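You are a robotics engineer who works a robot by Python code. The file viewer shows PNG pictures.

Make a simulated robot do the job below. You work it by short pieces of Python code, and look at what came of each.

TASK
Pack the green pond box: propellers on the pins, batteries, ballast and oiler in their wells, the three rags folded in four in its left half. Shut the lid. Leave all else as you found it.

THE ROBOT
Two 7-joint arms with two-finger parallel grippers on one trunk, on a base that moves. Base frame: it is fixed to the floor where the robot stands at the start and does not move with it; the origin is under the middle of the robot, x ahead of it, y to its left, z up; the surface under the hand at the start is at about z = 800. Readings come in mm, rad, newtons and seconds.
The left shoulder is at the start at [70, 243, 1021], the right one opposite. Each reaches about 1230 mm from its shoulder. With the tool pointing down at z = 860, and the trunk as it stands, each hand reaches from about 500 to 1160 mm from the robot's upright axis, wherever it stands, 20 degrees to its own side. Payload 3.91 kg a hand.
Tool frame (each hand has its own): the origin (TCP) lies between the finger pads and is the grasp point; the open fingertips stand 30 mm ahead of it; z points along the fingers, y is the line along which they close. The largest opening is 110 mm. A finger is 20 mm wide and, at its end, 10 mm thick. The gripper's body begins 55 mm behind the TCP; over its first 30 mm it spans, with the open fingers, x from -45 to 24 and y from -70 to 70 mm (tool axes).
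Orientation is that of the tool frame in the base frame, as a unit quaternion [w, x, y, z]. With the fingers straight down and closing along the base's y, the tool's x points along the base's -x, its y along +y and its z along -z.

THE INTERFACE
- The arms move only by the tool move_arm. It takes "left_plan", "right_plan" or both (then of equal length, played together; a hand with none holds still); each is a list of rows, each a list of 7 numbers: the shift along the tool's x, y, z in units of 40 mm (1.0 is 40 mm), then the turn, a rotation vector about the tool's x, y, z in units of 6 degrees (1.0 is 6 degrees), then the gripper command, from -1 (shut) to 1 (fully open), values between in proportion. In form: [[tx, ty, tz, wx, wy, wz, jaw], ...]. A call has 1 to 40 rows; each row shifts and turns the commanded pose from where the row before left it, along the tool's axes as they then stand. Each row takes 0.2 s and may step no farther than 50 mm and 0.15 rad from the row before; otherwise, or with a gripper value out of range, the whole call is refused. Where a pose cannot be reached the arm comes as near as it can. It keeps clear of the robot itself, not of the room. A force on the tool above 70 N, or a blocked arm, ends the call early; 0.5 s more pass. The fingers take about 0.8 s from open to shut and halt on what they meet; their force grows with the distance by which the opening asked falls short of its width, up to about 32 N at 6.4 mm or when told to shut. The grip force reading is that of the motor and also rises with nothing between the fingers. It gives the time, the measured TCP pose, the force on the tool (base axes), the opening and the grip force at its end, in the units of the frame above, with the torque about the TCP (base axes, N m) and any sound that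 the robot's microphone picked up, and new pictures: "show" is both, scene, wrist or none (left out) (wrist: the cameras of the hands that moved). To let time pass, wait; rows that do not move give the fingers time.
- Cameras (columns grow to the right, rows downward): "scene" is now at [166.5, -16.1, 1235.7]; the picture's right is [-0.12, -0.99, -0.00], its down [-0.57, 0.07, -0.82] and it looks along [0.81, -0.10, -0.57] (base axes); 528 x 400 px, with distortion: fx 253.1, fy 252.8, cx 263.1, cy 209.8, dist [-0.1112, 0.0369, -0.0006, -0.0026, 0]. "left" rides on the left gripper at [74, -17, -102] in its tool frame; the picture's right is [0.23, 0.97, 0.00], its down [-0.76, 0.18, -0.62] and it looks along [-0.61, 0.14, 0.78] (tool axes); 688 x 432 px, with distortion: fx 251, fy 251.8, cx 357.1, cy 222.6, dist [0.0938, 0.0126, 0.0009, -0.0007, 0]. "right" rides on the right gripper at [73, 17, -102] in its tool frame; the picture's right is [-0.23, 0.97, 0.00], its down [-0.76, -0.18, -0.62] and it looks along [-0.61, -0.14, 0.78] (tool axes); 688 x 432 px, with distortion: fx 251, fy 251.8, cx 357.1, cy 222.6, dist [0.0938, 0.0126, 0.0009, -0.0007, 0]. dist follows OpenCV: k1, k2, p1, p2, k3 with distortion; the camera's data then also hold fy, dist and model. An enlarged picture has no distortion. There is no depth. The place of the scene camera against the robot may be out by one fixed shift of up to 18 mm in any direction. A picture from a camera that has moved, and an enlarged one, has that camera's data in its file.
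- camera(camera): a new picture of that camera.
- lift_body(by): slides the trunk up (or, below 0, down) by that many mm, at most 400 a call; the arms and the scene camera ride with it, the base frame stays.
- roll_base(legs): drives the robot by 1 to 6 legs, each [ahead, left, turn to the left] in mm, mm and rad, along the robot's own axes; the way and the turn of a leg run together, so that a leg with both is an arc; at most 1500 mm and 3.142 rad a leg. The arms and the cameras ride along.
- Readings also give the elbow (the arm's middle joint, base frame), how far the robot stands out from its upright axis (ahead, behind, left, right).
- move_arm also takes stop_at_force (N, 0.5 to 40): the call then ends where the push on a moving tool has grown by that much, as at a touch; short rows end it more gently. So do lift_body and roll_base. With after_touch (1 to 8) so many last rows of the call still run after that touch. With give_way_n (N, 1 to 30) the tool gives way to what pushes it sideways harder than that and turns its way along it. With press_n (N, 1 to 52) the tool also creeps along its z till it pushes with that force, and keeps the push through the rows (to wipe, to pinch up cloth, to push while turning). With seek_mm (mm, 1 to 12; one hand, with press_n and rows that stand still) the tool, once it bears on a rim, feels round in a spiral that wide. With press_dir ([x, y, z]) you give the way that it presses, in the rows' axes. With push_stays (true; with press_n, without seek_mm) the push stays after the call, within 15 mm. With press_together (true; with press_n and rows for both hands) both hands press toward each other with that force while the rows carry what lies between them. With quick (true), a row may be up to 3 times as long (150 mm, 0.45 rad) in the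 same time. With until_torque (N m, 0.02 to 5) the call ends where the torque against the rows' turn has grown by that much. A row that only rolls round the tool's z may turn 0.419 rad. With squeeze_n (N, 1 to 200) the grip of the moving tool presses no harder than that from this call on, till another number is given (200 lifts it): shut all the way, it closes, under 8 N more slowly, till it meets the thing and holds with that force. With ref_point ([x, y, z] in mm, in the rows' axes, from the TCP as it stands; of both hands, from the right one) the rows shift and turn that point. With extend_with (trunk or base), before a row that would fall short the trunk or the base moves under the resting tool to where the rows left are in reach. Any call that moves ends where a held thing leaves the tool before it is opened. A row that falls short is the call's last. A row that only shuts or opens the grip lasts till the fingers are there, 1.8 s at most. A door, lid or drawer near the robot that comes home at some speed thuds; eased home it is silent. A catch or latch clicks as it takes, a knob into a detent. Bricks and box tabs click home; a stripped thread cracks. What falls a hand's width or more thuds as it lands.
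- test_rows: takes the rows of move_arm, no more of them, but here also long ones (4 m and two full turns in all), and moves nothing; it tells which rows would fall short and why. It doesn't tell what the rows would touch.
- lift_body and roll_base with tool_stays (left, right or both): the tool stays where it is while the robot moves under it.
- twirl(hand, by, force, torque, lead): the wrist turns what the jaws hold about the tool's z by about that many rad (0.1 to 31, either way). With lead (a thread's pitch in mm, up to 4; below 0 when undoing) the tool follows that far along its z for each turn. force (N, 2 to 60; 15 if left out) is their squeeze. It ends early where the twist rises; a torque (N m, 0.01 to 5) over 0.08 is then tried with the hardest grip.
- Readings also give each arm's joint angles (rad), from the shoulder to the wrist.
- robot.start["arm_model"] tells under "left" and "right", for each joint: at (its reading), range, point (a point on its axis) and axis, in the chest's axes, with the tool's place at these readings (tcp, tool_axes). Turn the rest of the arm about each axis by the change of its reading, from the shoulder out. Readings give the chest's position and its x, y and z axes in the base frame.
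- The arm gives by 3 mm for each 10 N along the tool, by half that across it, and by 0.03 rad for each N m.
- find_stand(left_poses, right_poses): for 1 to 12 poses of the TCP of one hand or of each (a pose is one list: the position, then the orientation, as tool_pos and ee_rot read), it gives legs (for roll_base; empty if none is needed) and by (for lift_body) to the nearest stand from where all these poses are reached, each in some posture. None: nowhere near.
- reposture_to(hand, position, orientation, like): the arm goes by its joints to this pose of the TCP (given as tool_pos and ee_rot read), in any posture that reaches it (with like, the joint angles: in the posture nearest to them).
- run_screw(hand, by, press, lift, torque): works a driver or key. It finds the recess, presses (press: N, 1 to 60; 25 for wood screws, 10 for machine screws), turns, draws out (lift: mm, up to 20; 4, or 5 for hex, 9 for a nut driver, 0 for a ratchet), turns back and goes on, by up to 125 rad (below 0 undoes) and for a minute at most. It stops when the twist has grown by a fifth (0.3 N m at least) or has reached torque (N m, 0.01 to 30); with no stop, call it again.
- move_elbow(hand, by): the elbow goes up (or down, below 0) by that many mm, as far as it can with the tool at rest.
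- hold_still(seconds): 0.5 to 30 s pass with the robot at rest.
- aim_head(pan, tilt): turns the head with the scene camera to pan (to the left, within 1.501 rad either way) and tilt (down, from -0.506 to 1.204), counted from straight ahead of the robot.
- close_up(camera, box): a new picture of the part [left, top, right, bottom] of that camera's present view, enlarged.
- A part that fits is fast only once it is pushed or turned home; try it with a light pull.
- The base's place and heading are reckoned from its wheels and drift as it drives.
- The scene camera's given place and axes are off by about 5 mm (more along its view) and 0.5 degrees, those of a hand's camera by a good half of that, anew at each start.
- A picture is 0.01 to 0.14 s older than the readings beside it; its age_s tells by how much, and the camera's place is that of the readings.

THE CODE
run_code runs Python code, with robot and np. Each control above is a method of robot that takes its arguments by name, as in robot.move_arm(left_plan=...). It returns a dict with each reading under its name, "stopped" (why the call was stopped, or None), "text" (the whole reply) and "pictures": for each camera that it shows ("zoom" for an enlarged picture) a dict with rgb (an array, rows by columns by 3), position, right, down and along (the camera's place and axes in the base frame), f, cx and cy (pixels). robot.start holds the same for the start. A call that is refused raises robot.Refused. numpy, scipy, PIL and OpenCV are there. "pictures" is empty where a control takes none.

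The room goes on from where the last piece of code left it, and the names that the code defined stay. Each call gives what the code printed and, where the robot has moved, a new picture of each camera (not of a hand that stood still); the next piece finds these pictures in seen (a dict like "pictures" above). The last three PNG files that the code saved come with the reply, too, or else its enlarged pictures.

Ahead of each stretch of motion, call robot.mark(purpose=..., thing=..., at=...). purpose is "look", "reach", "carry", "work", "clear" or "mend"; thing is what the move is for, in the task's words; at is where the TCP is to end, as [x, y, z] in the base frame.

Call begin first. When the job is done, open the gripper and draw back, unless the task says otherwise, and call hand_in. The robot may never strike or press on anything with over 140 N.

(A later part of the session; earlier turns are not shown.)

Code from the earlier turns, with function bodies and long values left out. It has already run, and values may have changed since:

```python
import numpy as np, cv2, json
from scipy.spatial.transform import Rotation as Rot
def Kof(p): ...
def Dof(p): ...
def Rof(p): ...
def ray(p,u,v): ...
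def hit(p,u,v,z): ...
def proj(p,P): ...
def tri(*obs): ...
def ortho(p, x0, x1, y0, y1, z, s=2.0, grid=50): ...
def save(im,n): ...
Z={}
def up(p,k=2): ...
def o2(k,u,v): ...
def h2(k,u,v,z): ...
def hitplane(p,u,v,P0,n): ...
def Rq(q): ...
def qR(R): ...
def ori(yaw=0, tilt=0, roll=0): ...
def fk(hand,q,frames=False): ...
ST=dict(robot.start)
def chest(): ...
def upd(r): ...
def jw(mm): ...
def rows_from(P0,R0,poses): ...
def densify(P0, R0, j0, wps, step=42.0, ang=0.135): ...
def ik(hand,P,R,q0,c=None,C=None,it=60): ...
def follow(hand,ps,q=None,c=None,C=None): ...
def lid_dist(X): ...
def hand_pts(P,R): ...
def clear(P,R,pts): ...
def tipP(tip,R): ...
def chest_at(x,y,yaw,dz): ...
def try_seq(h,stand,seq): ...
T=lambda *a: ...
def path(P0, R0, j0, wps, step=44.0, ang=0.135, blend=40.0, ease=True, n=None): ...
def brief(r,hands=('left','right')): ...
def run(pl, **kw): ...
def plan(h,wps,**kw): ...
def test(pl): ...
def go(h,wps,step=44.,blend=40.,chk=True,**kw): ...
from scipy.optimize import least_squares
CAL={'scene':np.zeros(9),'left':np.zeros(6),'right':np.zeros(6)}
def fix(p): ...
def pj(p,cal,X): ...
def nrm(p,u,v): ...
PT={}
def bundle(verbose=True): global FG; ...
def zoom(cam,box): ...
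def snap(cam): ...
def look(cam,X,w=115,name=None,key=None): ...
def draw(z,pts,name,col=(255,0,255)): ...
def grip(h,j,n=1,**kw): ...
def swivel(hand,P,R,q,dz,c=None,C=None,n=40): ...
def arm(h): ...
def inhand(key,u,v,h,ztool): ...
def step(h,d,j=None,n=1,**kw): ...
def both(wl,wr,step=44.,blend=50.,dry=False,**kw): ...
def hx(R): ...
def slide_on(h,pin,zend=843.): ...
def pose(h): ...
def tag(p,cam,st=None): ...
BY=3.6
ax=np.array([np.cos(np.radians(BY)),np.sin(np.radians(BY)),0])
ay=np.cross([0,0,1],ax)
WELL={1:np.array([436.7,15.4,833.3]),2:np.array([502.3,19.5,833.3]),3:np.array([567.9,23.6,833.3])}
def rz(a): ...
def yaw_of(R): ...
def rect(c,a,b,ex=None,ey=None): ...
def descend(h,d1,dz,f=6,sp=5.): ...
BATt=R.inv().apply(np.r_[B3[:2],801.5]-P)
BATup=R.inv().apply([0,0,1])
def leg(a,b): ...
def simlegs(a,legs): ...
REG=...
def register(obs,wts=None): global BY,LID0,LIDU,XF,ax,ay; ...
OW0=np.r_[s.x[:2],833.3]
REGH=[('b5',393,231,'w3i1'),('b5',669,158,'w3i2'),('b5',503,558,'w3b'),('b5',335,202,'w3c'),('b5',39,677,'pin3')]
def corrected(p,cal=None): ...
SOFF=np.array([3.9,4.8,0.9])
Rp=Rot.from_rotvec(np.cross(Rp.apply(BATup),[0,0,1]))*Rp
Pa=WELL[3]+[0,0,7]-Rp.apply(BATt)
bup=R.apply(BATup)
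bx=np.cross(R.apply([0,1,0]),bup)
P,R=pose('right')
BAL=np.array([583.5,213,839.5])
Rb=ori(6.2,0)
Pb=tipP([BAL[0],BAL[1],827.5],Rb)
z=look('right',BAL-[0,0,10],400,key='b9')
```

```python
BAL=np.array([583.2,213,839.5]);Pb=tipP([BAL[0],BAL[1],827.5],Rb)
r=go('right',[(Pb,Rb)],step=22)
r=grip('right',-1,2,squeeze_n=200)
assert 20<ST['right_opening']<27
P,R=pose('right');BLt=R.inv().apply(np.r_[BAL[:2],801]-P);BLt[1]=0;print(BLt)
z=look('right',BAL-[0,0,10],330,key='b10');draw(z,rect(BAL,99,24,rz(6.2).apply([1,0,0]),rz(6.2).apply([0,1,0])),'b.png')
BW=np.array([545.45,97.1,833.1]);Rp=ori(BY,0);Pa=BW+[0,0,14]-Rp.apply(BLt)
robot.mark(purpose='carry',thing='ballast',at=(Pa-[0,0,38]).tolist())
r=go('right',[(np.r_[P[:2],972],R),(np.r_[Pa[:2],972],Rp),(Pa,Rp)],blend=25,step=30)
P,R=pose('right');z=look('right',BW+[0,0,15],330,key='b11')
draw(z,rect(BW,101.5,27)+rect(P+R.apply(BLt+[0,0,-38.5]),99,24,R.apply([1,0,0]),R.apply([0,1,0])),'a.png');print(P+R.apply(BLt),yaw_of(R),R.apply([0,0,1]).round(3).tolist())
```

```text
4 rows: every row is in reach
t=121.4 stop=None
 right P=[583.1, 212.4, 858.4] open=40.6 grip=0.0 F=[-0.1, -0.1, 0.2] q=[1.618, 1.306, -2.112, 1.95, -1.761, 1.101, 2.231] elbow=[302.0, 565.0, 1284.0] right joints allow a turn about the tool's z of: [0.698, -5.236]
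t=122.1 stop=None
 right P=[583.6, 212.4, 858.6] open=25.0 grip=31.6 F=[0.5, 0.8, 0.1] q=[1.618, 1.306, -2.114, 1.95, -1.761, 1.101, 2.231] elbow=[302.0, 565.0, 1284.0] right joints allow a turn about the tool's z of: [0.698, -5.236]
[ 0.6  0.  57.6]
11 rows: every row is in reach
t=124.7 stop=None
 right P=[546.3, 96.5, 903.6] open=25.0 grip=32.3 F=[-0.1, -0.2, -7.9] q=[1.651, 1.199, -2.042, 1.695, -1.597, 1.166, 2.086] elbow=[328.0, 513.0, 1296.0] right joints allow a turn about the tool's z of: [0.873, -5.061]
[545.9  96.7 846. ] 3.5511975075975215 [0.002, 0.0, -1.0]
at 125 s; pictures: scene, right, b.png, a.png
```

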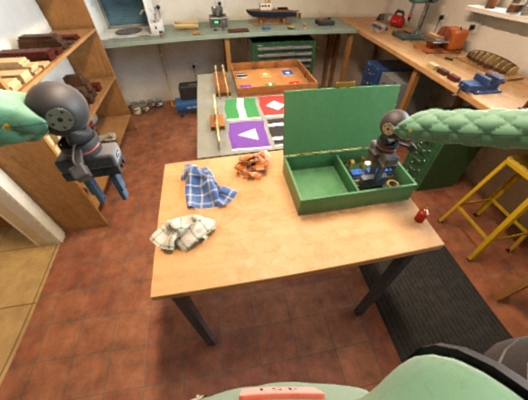

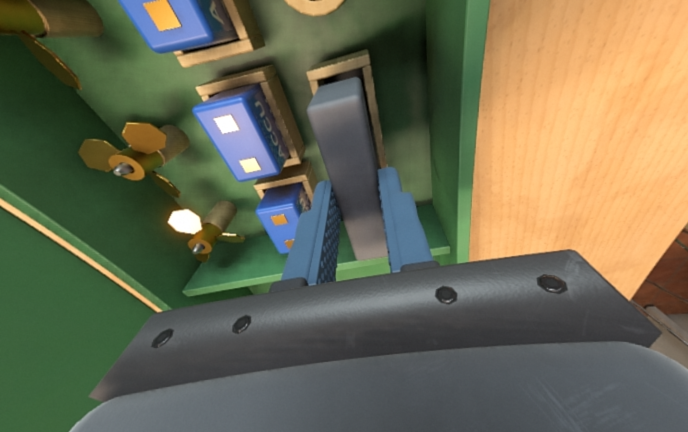

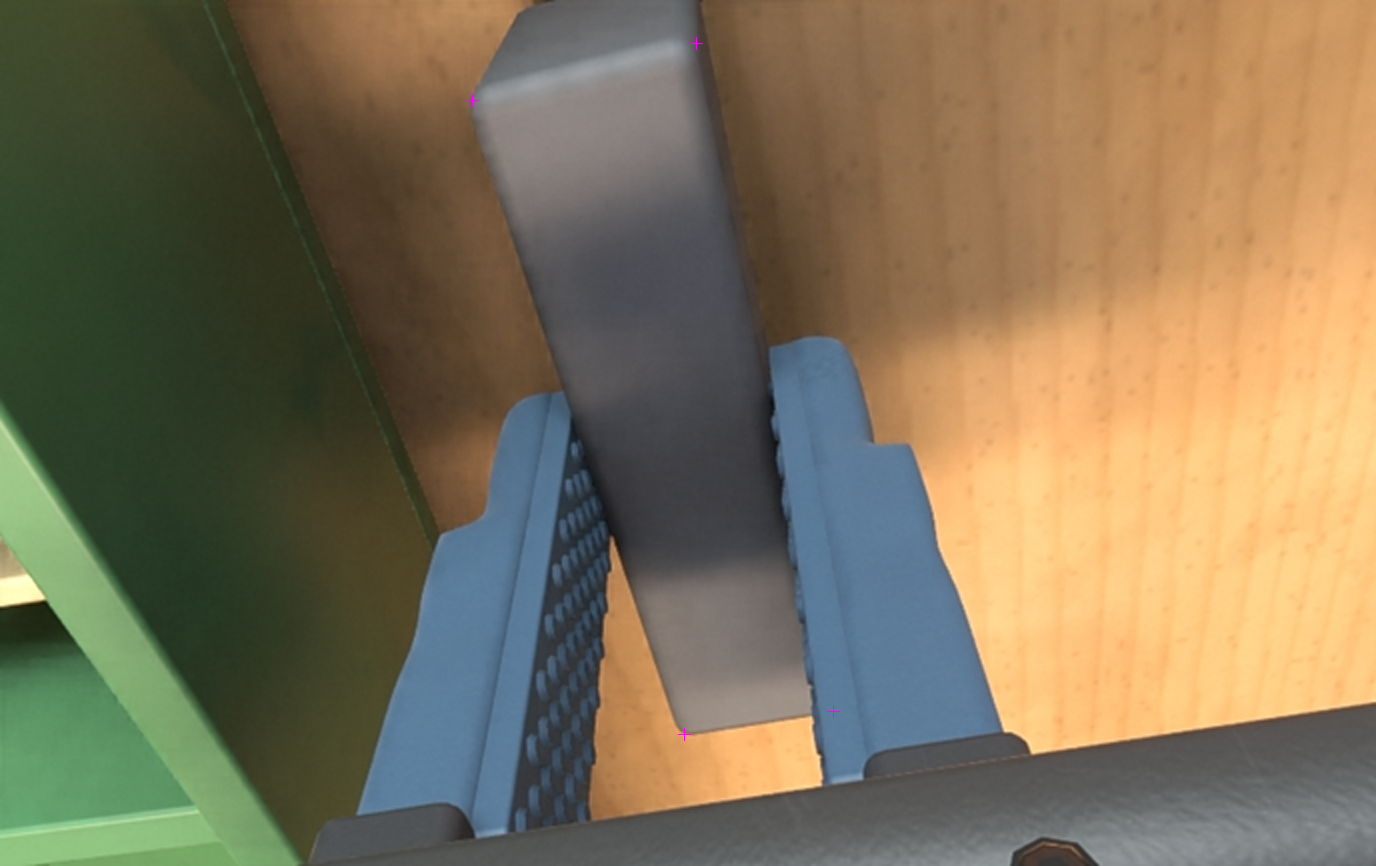

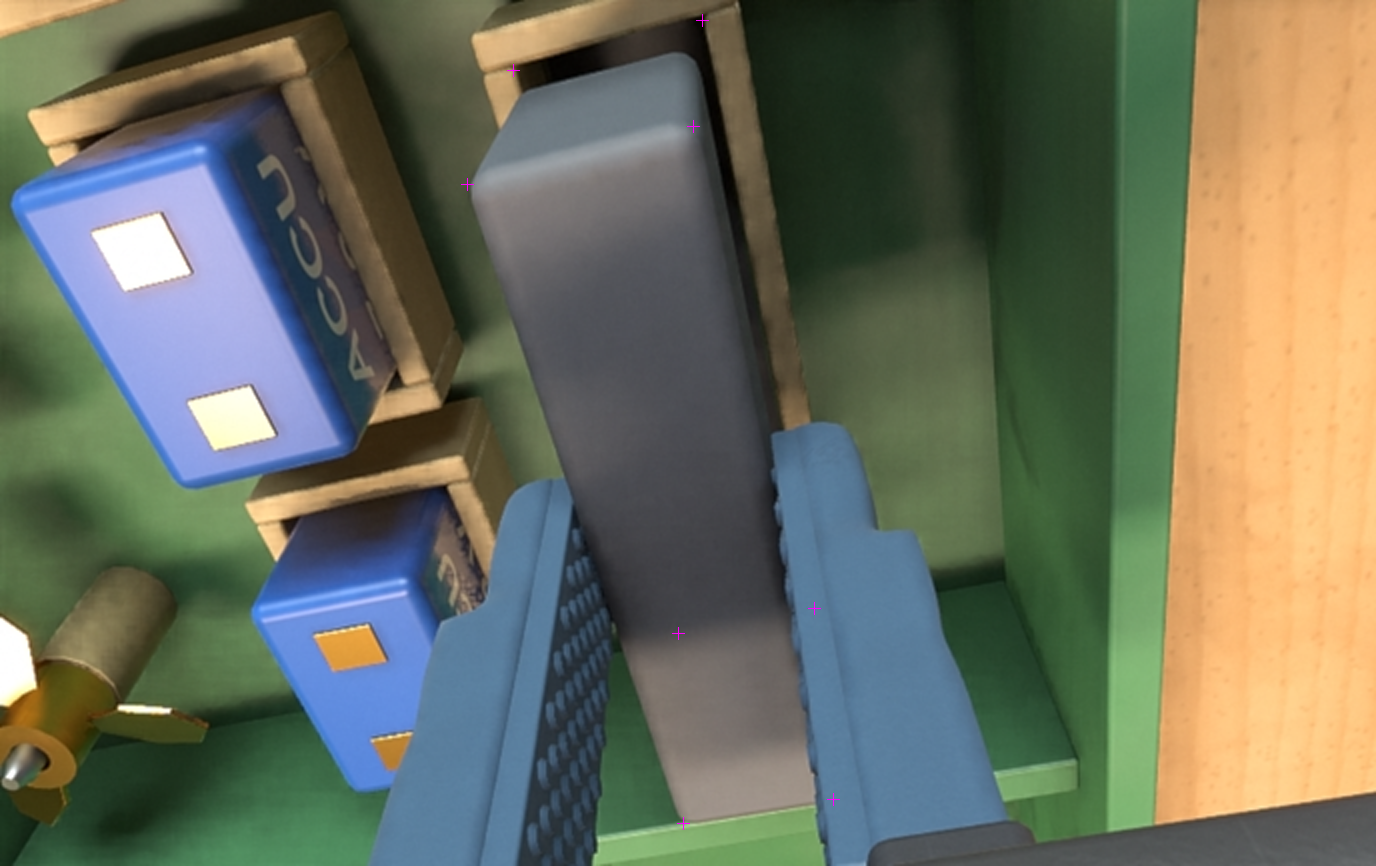

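```python
r=descend('right',[-1.1,0.3,-7],31,f=7)
P,R=pose('right');print(P+R.apply(BLt))
z=look('right',BW+[-15,0,15],380,key='b12');draw(z,rect(BW,101.5,27),'a.png')
```

```text
t=126.1 stop=stopped in row 4 (right hand): the force on the tool changed by as much as was asked; the commanded pose now lies on the row's line, as far along as the tool got
 right P=[544.9, 96.6, 890.9] open=25.0 grip=31.8 F=[0.0, -0.2, -7.6] q=[1.63, 1.194, -2.04, 1.684, -1.602, 1.15, 2.084] elbow=[330.0, 510.0, 1291.0] right joints allow a turn about the tool's z of: [0.873, -5.061] stopped in row 4 (right hand): the force on the tool changed by as much as was asked; the commanded pose now lies on the row's line, as far along as the tool got
[544.5  96.9 833.3]
at 126 s; pictures: scene, right, a.png
```

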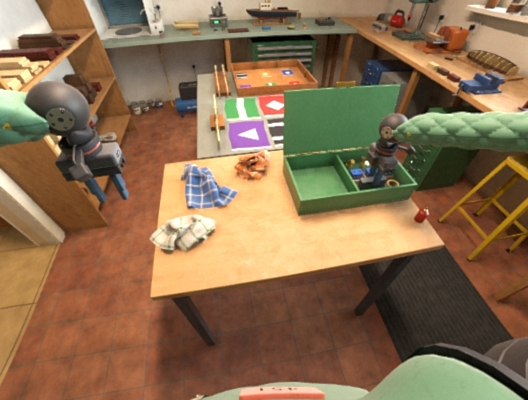

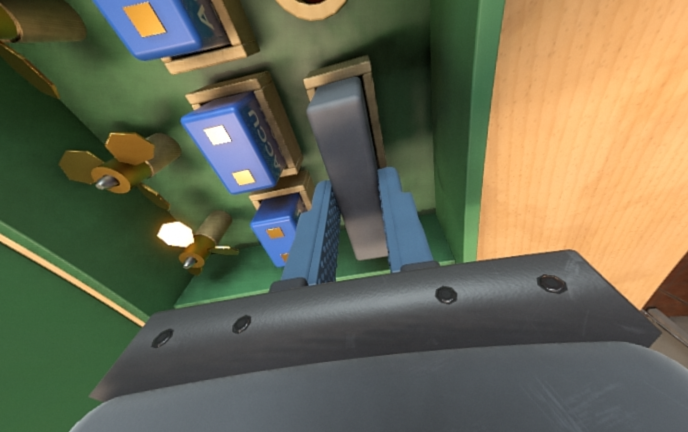

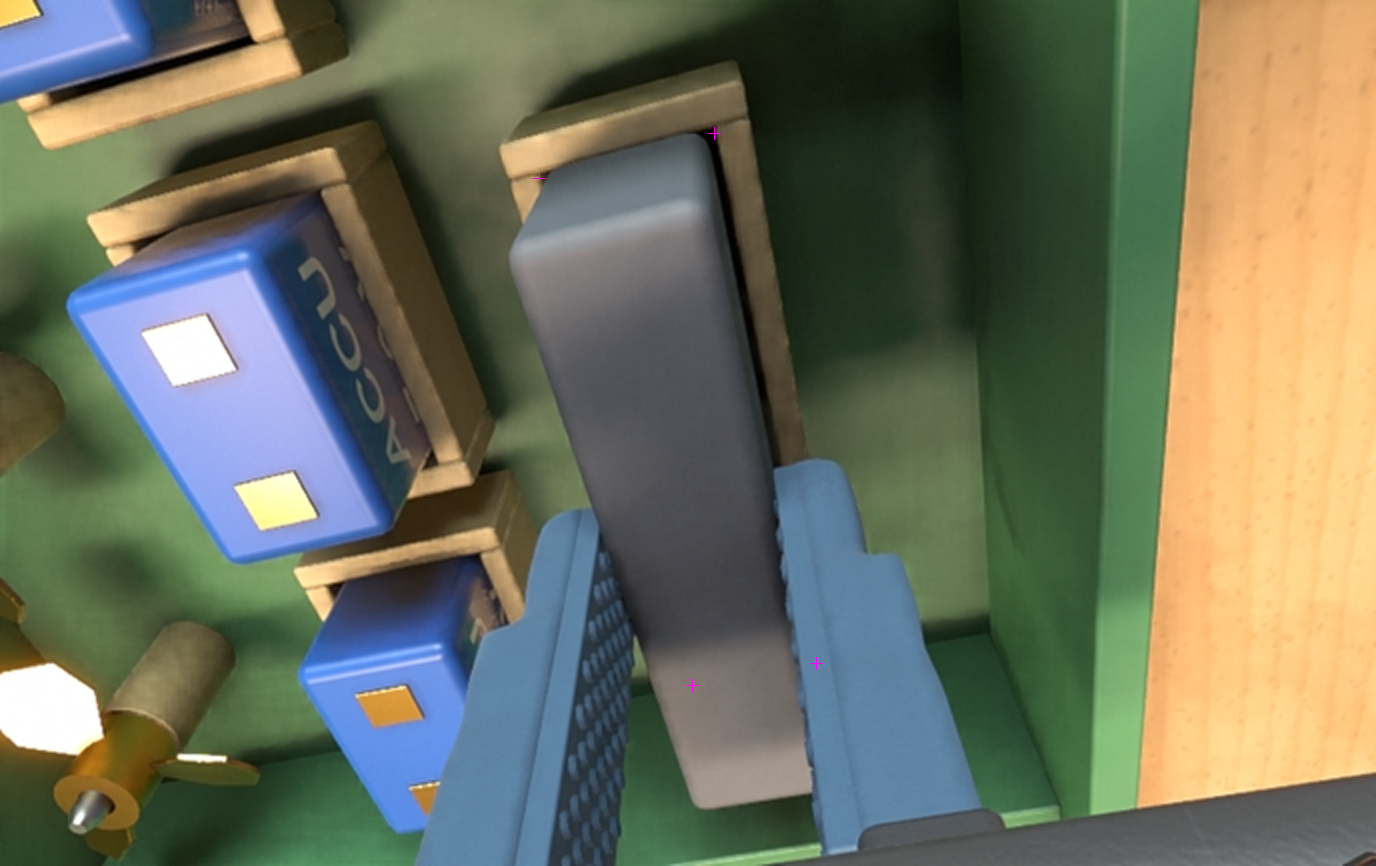

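```python
print(ST['right_torque'],ST['right_ft_force'])
z=look('right',BW-50*ax,115,key='b13');save(up(z),'a.png')
z=look('right',BW+50*ax+[0,0,38],115,key='b14');save(up(z),'b.png')
z=look('scene',BW+[0,0,20],88,key='u4');save(up(z),'c.png')
```

```text
[0.01, 0.01, -0.01] [0.0, -0.2, -7.6]
at 126 s; pictures: a.png, b.png, c.png
```

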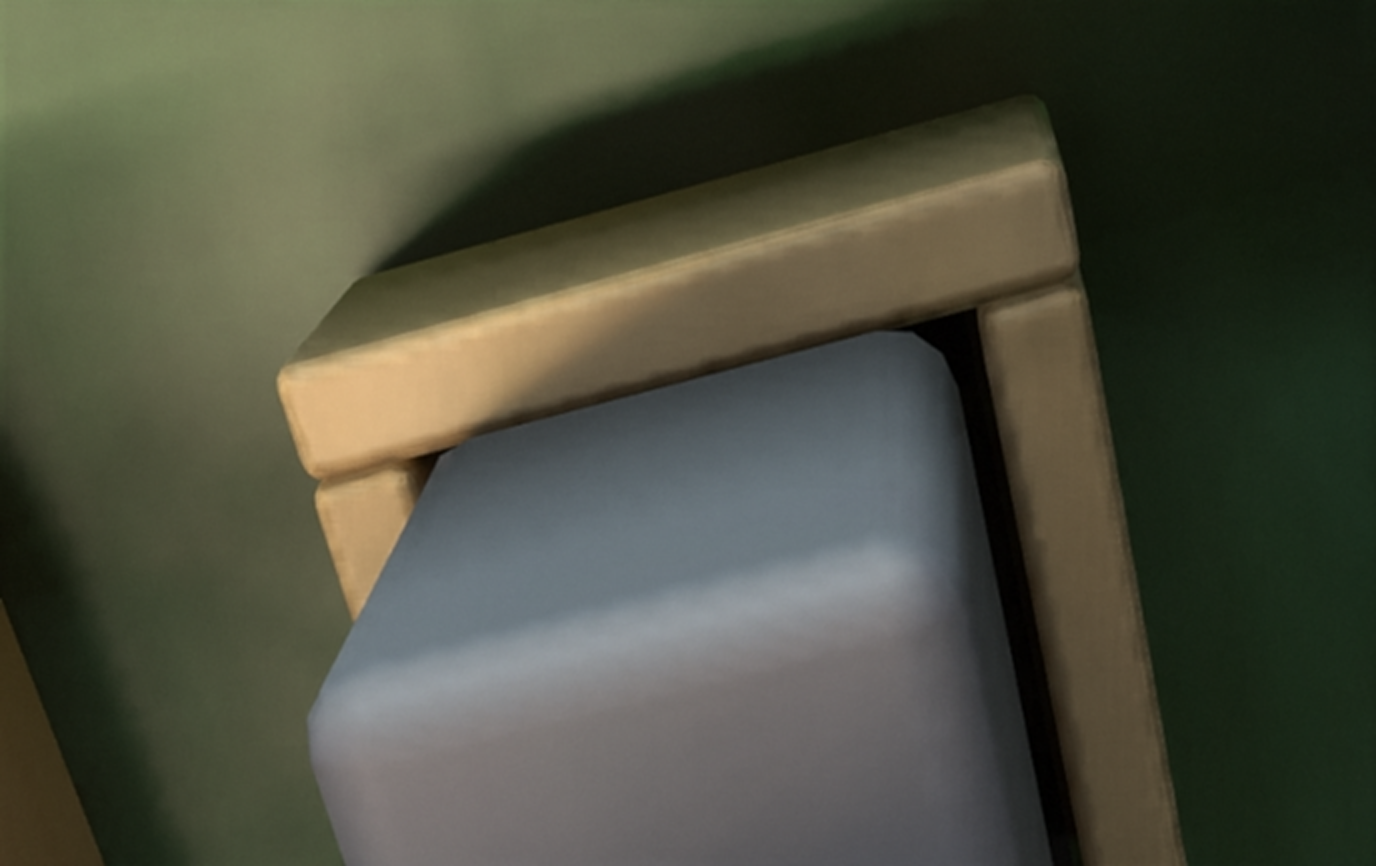

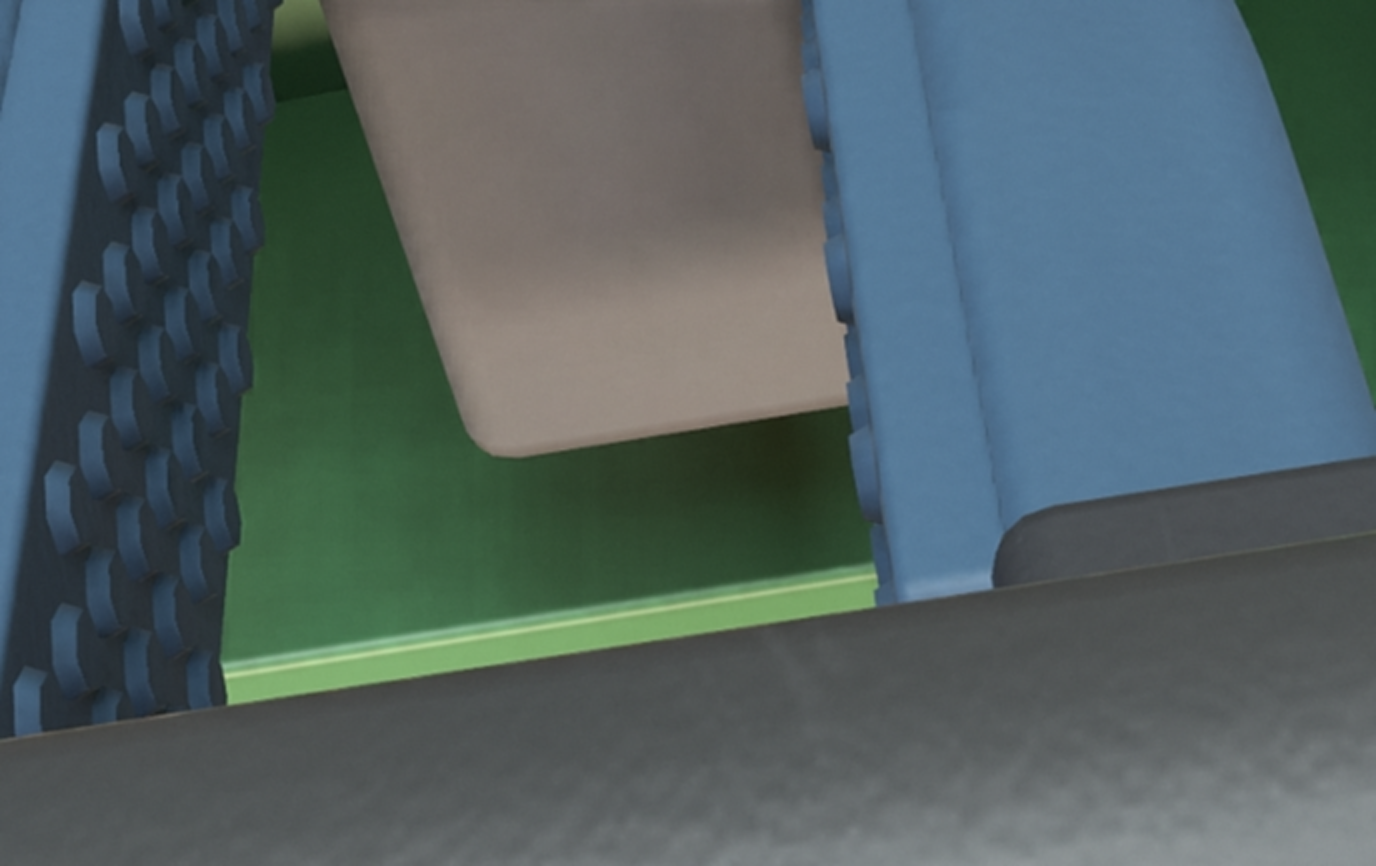

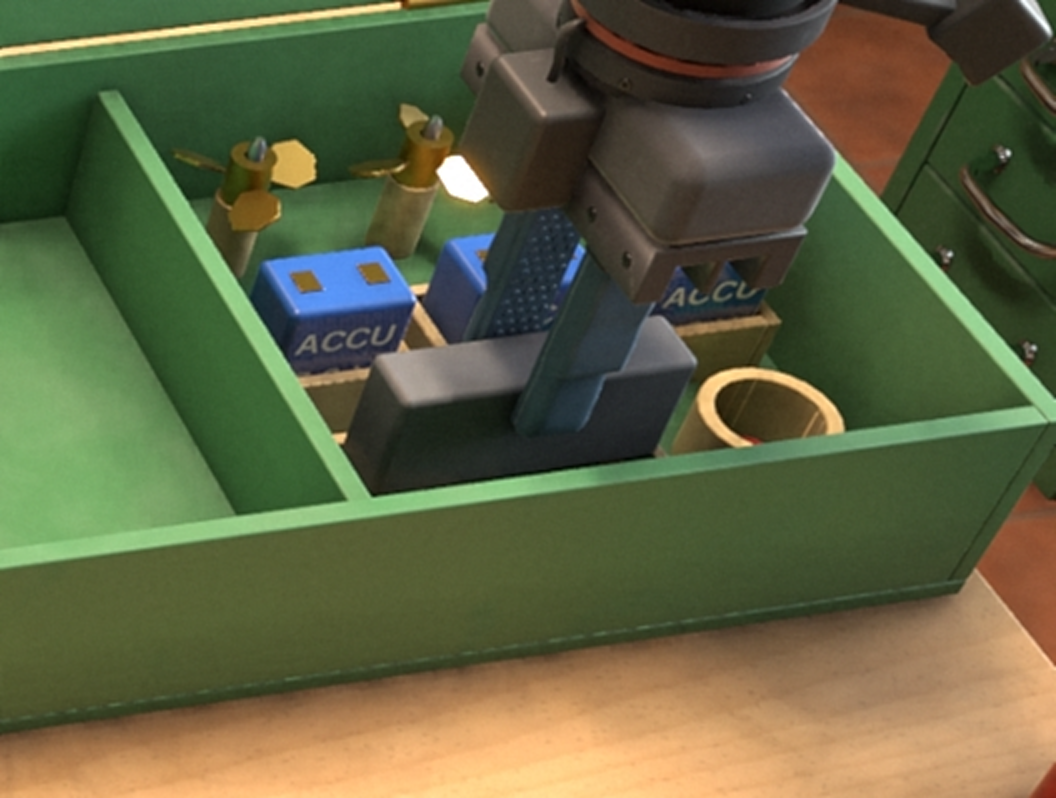

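```python
robot.mark(purpose='mend',thing='ballast',at=[546,97,866.5])
r=descend('right',1.1*ax+0.3*ay+[0,0,0.5],26,f=7,sp=4)
P,R=pose('right');print(P+R.apply(BLt))
z=look('right',BW-45*ax+[0,0,5],160,key='b15');save(up(z),'a.png')
```

```text
t=128.5 stop=stopped in row 8 (right hand): the force on the tool changed by as much as was asked; the commanded pose now lies on the row's line, as far along as the tool got
 right P=[546.4, 97.7, 866.8] open=25.0 grip=32.0 F=[-0.4, 0.2, -5.6] q=[1.592, 1.18, -2.04, 1.667, -1.609, 1.114, 2.084] elbow=[334.0, 504.0, 1283.0] right joints allow a turn about the tool's z of: [0.873, -5.061] stopped in row 8 (right hand): the force on the tool changed by as much as was asked; the commanded pose now lies on the row's line, as far along as the tool got
[546.2  98.  809.2]
at 129 s; pictures: scene, right, a.png
```

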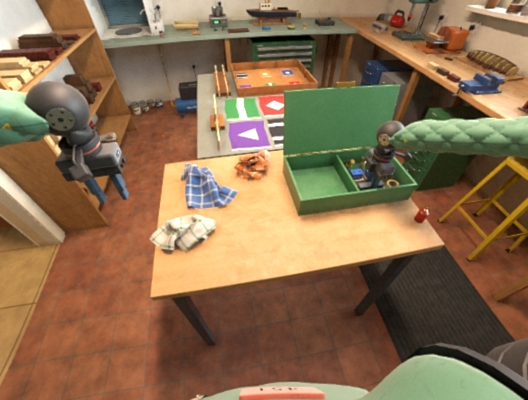

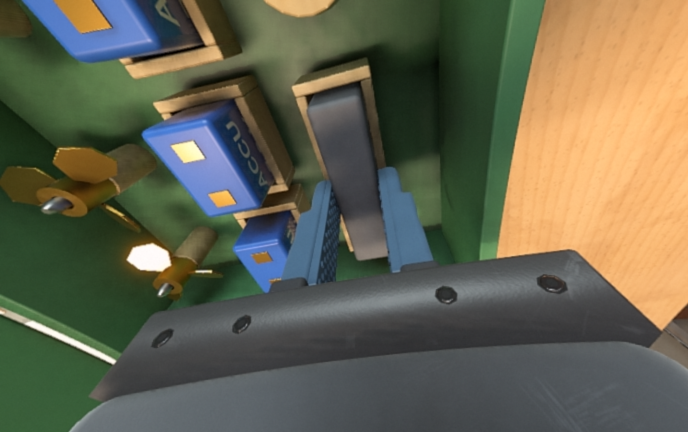

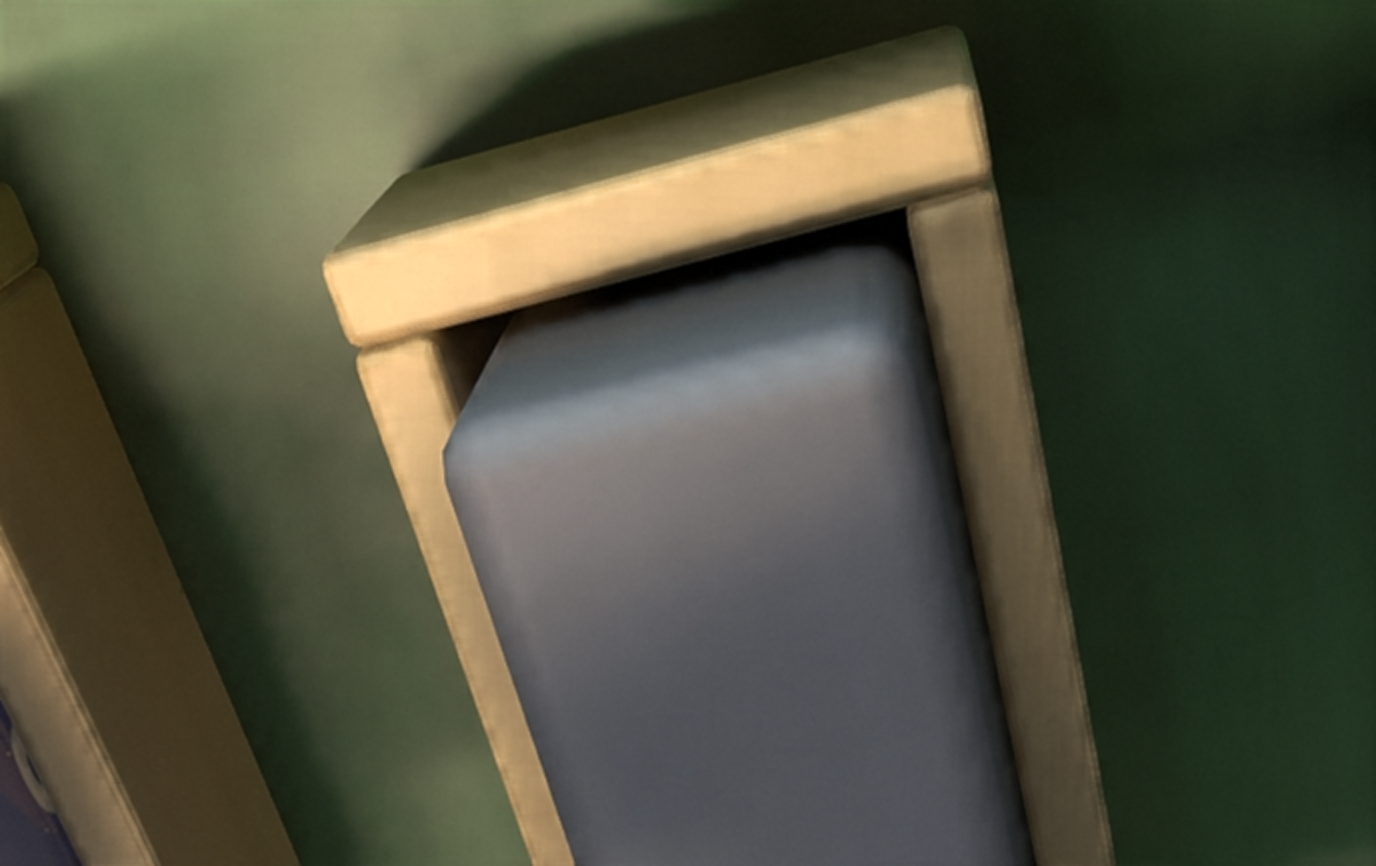

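```python
P,R=pose('right')
robot.mark(purpose='clear',thing='ballast',at=(P+[0,0,70]).tolist())
r=grip('right',jw(36),1)
OIL=PT['oil'].copy();Ro=ori(BY,0);Po=tipP([OIL[0],OIL[1],828],Ro);print(OIL)
robot.mark(purpose='reach',thing='oiler',at=Po.tolist())
r=go('right',[(P+[0,0,95],R,jw(38)),(Po+[5,-5,105],Ro,jw(54)),(Po+[0,0,52],Ro)],blend=30)
z=look('right',OIL-[0,0,25],200,key='b16');draw(z,[OIL]+[np.r_[OIL[:2]+17*np.array([np.cos(a),np.sin(a)]),zz] for a in np.arange(0,6.28,.5) for zz in(801,842)],'a.png')
```

```text
t=130.0 stop=None
 right P=[546.4, 98.3, 867.7] open=35.9 grip=0.0 F=[0.0, 0.0, 0.0] q=[1.593, 1.178, -2.042, 1.667, -1.614, 1.121, 2.087] elbow=[334.0, 503.0, 1283.0] right joints allow a turn about the tool's z of: [0.873, -5.061]
[411.  248.7 867.7]
9 rows: every row is in reach
t=132.3 stop=None
 right P=[410.6, 248.8, 908.3] open=52.6 grip=0.1 F=[0.0, 0.1, 0.1] q=[1.644, 1.573, -2.011, 1.871, -1.686, 1.213, 1.909] elbow=[264.0, 702.0, 1279.0] right joints allow a turn about the tool's z of: [1.047, -4.887]
at 132 s; pictures: scene, right, a.png
```

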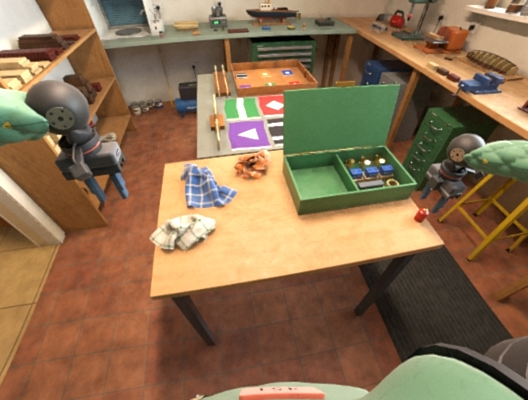

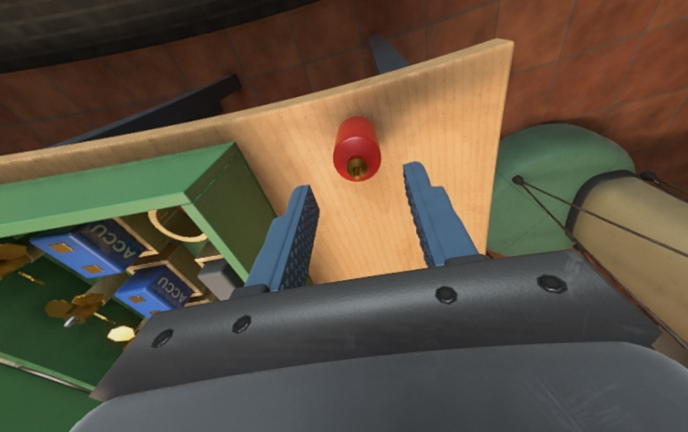

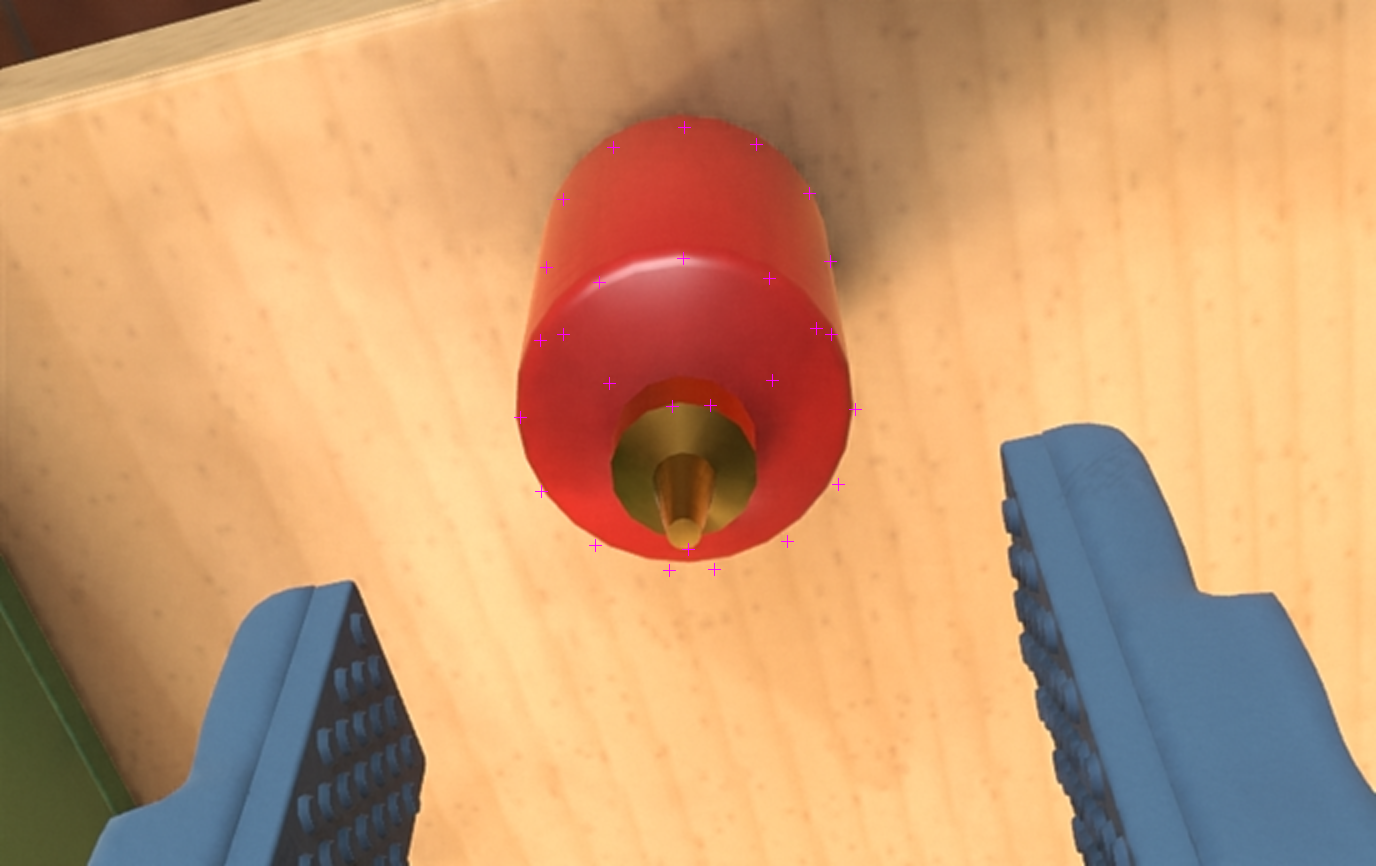

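```python
OIL=h2('b16',683,534,867.7);print(OIL)
Po=tipP([OIL[0],OIL[1],827.5],Ro)
r=go('right',[(Po,Ro)],step=22)
r=grip('right',-1,2,squeeze_n=22)
assert 28<ST['right_opening']<37
P,R=pose('right');OLt=R.inv().apply(np.r_[OIL[:2],801]-P);print(OLt)
OW=XF(OW0);Pa=OW+[0,0,14]-R.apply(OLt)
robot.mark(purpose='carry',thing='oiler',at=(Pa-[0,0,38]).tolist())
r=go('right',[(np.r_[P[:2],968],R),(np.r_[Pa[:2],968],R),(Pa,R)],blend=25,step=36)
P,R=pose('right');z=look('right',OW+[0,0,20],170,key='b17')
circ=lambda c,r_: [c+r_*np.array([np.cos(a),np.sin(a),0]) for a in np.arange(0,6.28,.5)]
draw(z,circ(OW,17.9)+circ(OW,22.4)+[P+R.apply(OLt+[0,0,-66.7])],'a.png');print(OW,P+R.apply(OLt))
```

```text
[409.4 248.5 867.7]
4 rows: every row is in reach
t=133.5 stop=None
 right P=[408.8, 247.8, 857.4] open=52.6 grip=0.2 F=[0.1, 0.0, 0.1] q=[1.606, 1.527, -2.08, 1.822, -1.698, 1.103, 1.916] elbow=[268.0, 679.0, 1279.0] right joints allow a turn about the tool's z of: [1.047, -4.887]
t=134.9 stop=None
 right P=[409.2, 248.5, 857.8] open=32.4 grip=20.7 F=[-0.2, 0.0, 0.7] q=[1.602, 1.529, -2.079, 1.827, -1.709, 1.101, 1.932] elbow=[267.0, 680.0, 1279.0] right joints allow a turn about the tool's z of: [1.047, -4.887]
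[-0.2  0.1 56.8]
10 rows: every row is in reach
t=137.4 stop=None
 right P=[447.0, 91.0, 904.0] open=32.4 grip=20.2 F=[0.1, 0.0, -0.4] q=[1.637, 1.265, -2.025, 1.573, -1.559, 1.168, 1.902] elbow=[312.0, 544.0, 1291.0] right joints allow a turn about the tool's z of: [1.047, -4.887]
[446.8  91.4 833.1] [447.2  90.9 847.2]
at 137 s; pictures: scene, right, a.png
```

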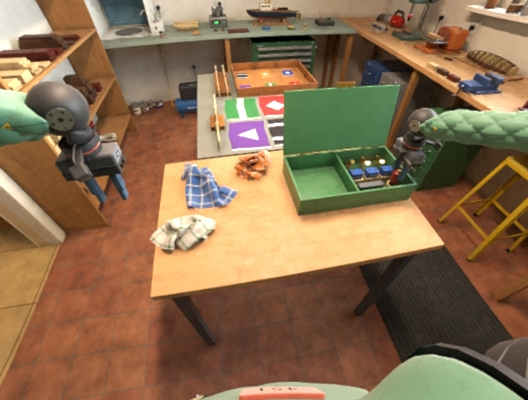

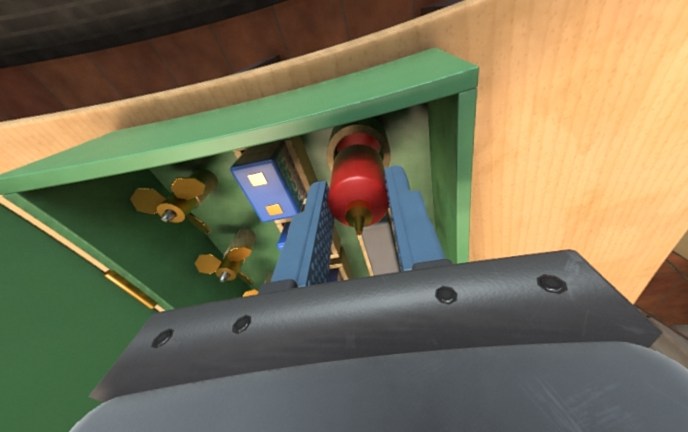

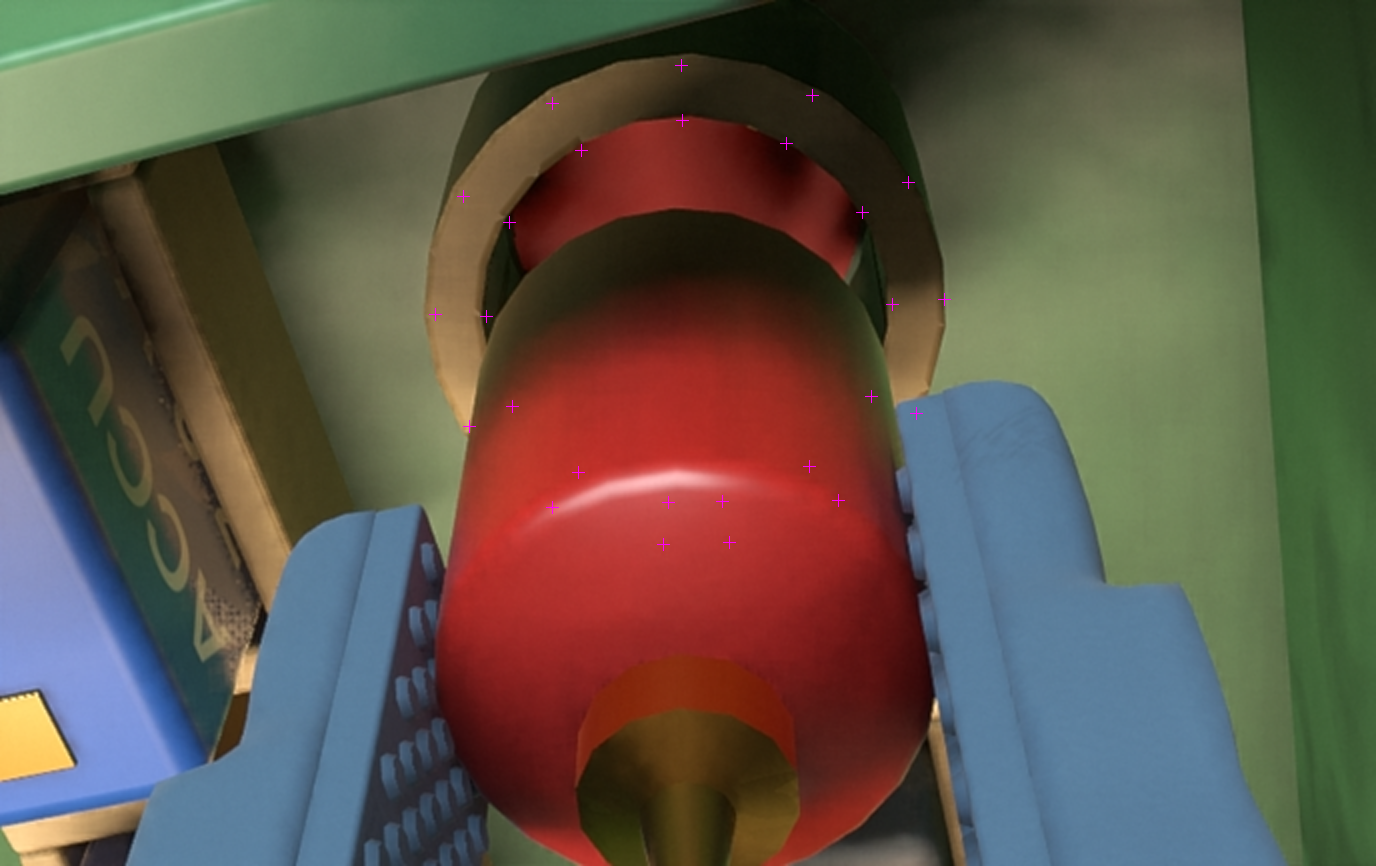

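```python
P,R=pose('right');zb=(P+R.apply(OLt))[2]
def fitc(k,uvs,z,r0=None):
    ring=np.array([h2(k,*uv,z)[:2] for uv in uvs]);c=ring.mean(0)
    s=least_squares(lambda x:np.linalg.norm(ring-x[:2],axis=1)-(x[2] if r0 is None else r0),[c[0]+8,c[1],18]);return s.x
w=fitc('b17',((482,310),(503,225),(580,141),(683,116),(790,140),(866,220),(888,300)),833.1);w2=fitc('b17',((425,310),(455,190),(550,95),(685,54),(815,88),(912,182),(944,310),(445,400)),833.1)
b=fitc('b17',((525,275),(575,236),(625,217),(680,208),(740,215),(790,236),(845,278)),zb+.5,16.8);print(w,w2,b)
d=(w[:2]+w2[:2])/2-(b[:2]+(P+R.apply(OLt))[:2])/2;print(d)
r=descend('right',np.r_[d,-7],33,f=6)
P,R=pose('right');print(P+R.apply(OLt))
z=look('right',OW+[0,0,10],200,key='b18');save(up(z),'a.png')
```

```text
[446.2  91.1  17.8] [446.5  91.   22.9] [447.3  90.8  18. ]
[-0.9  0.2]
t=139.8 stop=stopped in row 8 (right hand): the force on the tool changed by as much as was asked; the commanded pose now lies on the row's line, as far along as the tool got
 right P=[446.4, 91.0, 865.8] open=32.4 grip=19.9 F=[0.6, -0.5, 1.3] q=[1.578, 1.243, -2.026, 1.539, -1.562, 1.11, 1.897] elbow=[317.0, 533.0, 1279.0] right joints allow a turn about the tool's z of: [1.047, -4.887] stopped in row 8 (right hand): the force on the tool changed by as much as was asked; the commanded pose now lies on the row's line, as far along as the tool got
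[446.6  91.  809. ]
at 140 s; pictures: scene, right, a.png
```

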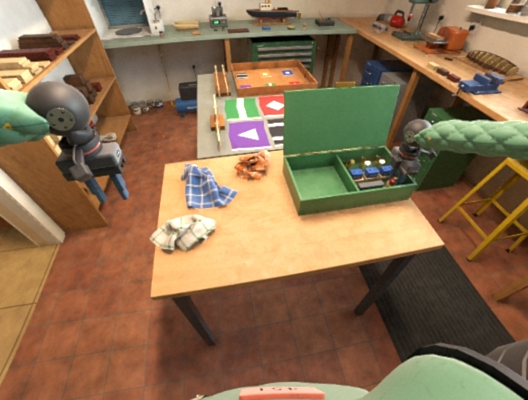

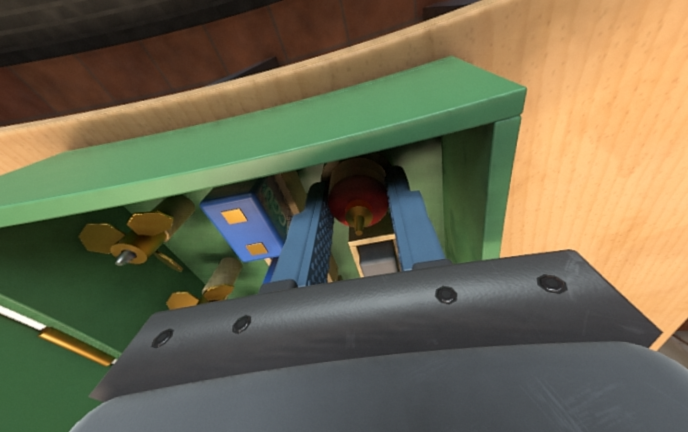

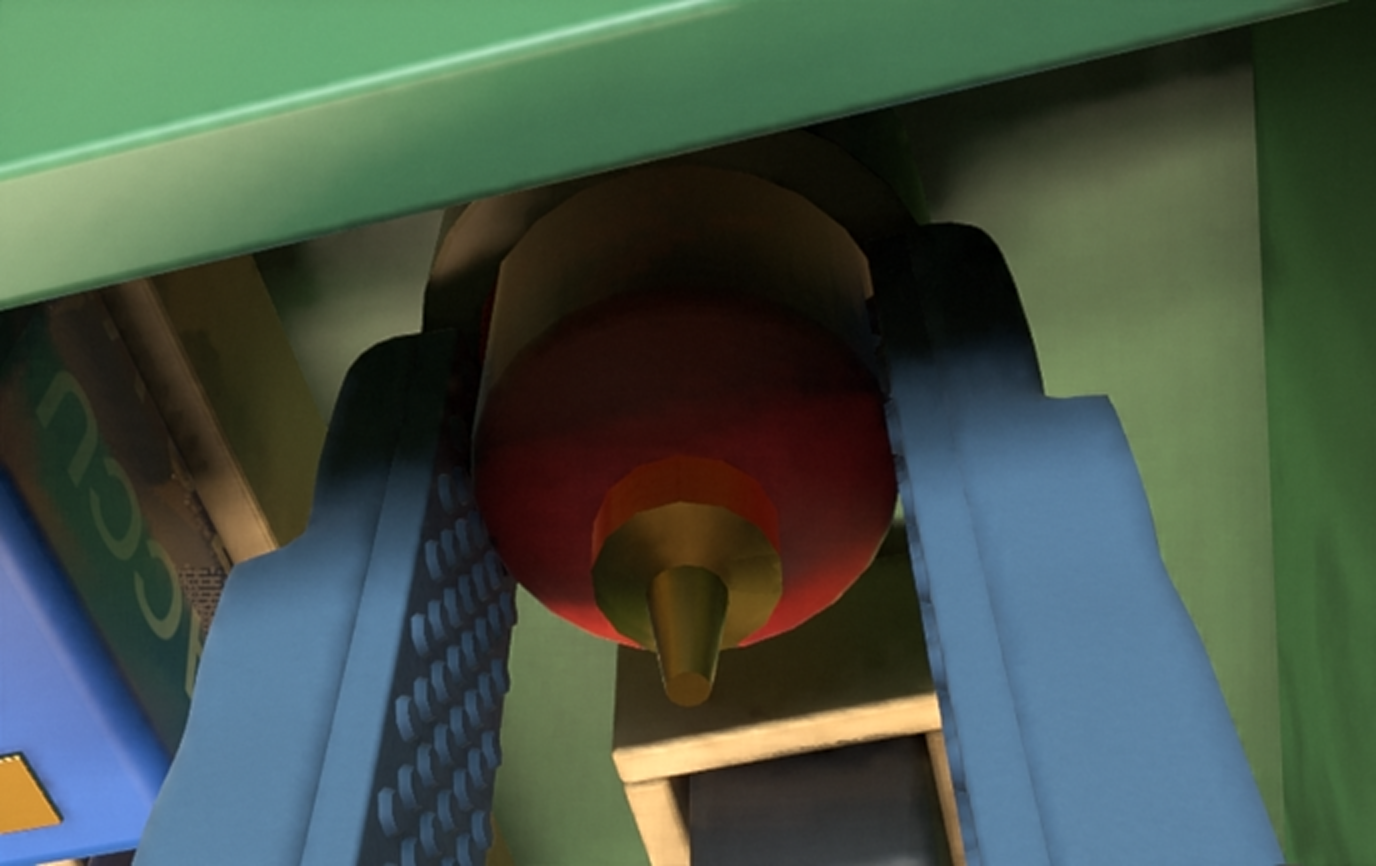

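```python
P,R=pose('right')
robot.mark(purpose='clear',thing='oiler',at=[640,200,1060])
r=grip('right',jw(44),1)
r=go('right',[(P+[0,0,110],R,jw(44)),([640,200,1060],ori(BY,-10))],blend=50)
Z['cw1']=zoom('scene',[140,200,228,267]);Z['cb1']=zoom('scene',[168,152,256,219]);Z['co1']=zoom('scene',[210,135,298,202])
save(up(Z['cw1']),'a.png');save(up(Z['cb1']),'b.png')
Z['cw2']=zoom('left',[185,50,375,180]);save(up(Z['cw2']),'c.png')
```

```text
t=140.4 stop=None
 right P=[445.4, 91.0, 865.4] open=44.5 grip=0.1 F=[-0.1, 0.3, 0.3] q=[1.576, 1.243, -2.025, 1.538, -1.56, 1.11, 1.894] elbow=[317.0, 533.0, 1279.0] right joints allow a turn about the tool's z of: [1.047, -4.887]
9 rows: every row is in reach
t=142.7 stop=None
 right P=[640.1, 200.2, 1060.8] open=44.5 grip=0.0 F=[0.2, 0.1, 0.4] q=[1.778, 1.36, -1.887, 2.047, -1.45, 1.34, 2.248] elbow=[293.0, 590.0, 1314.0] right joints allow a turn about the tool's z of: [0.698, -5.236]
at 143 s; pictures: scene, right, a.png, b.png, c.png
```

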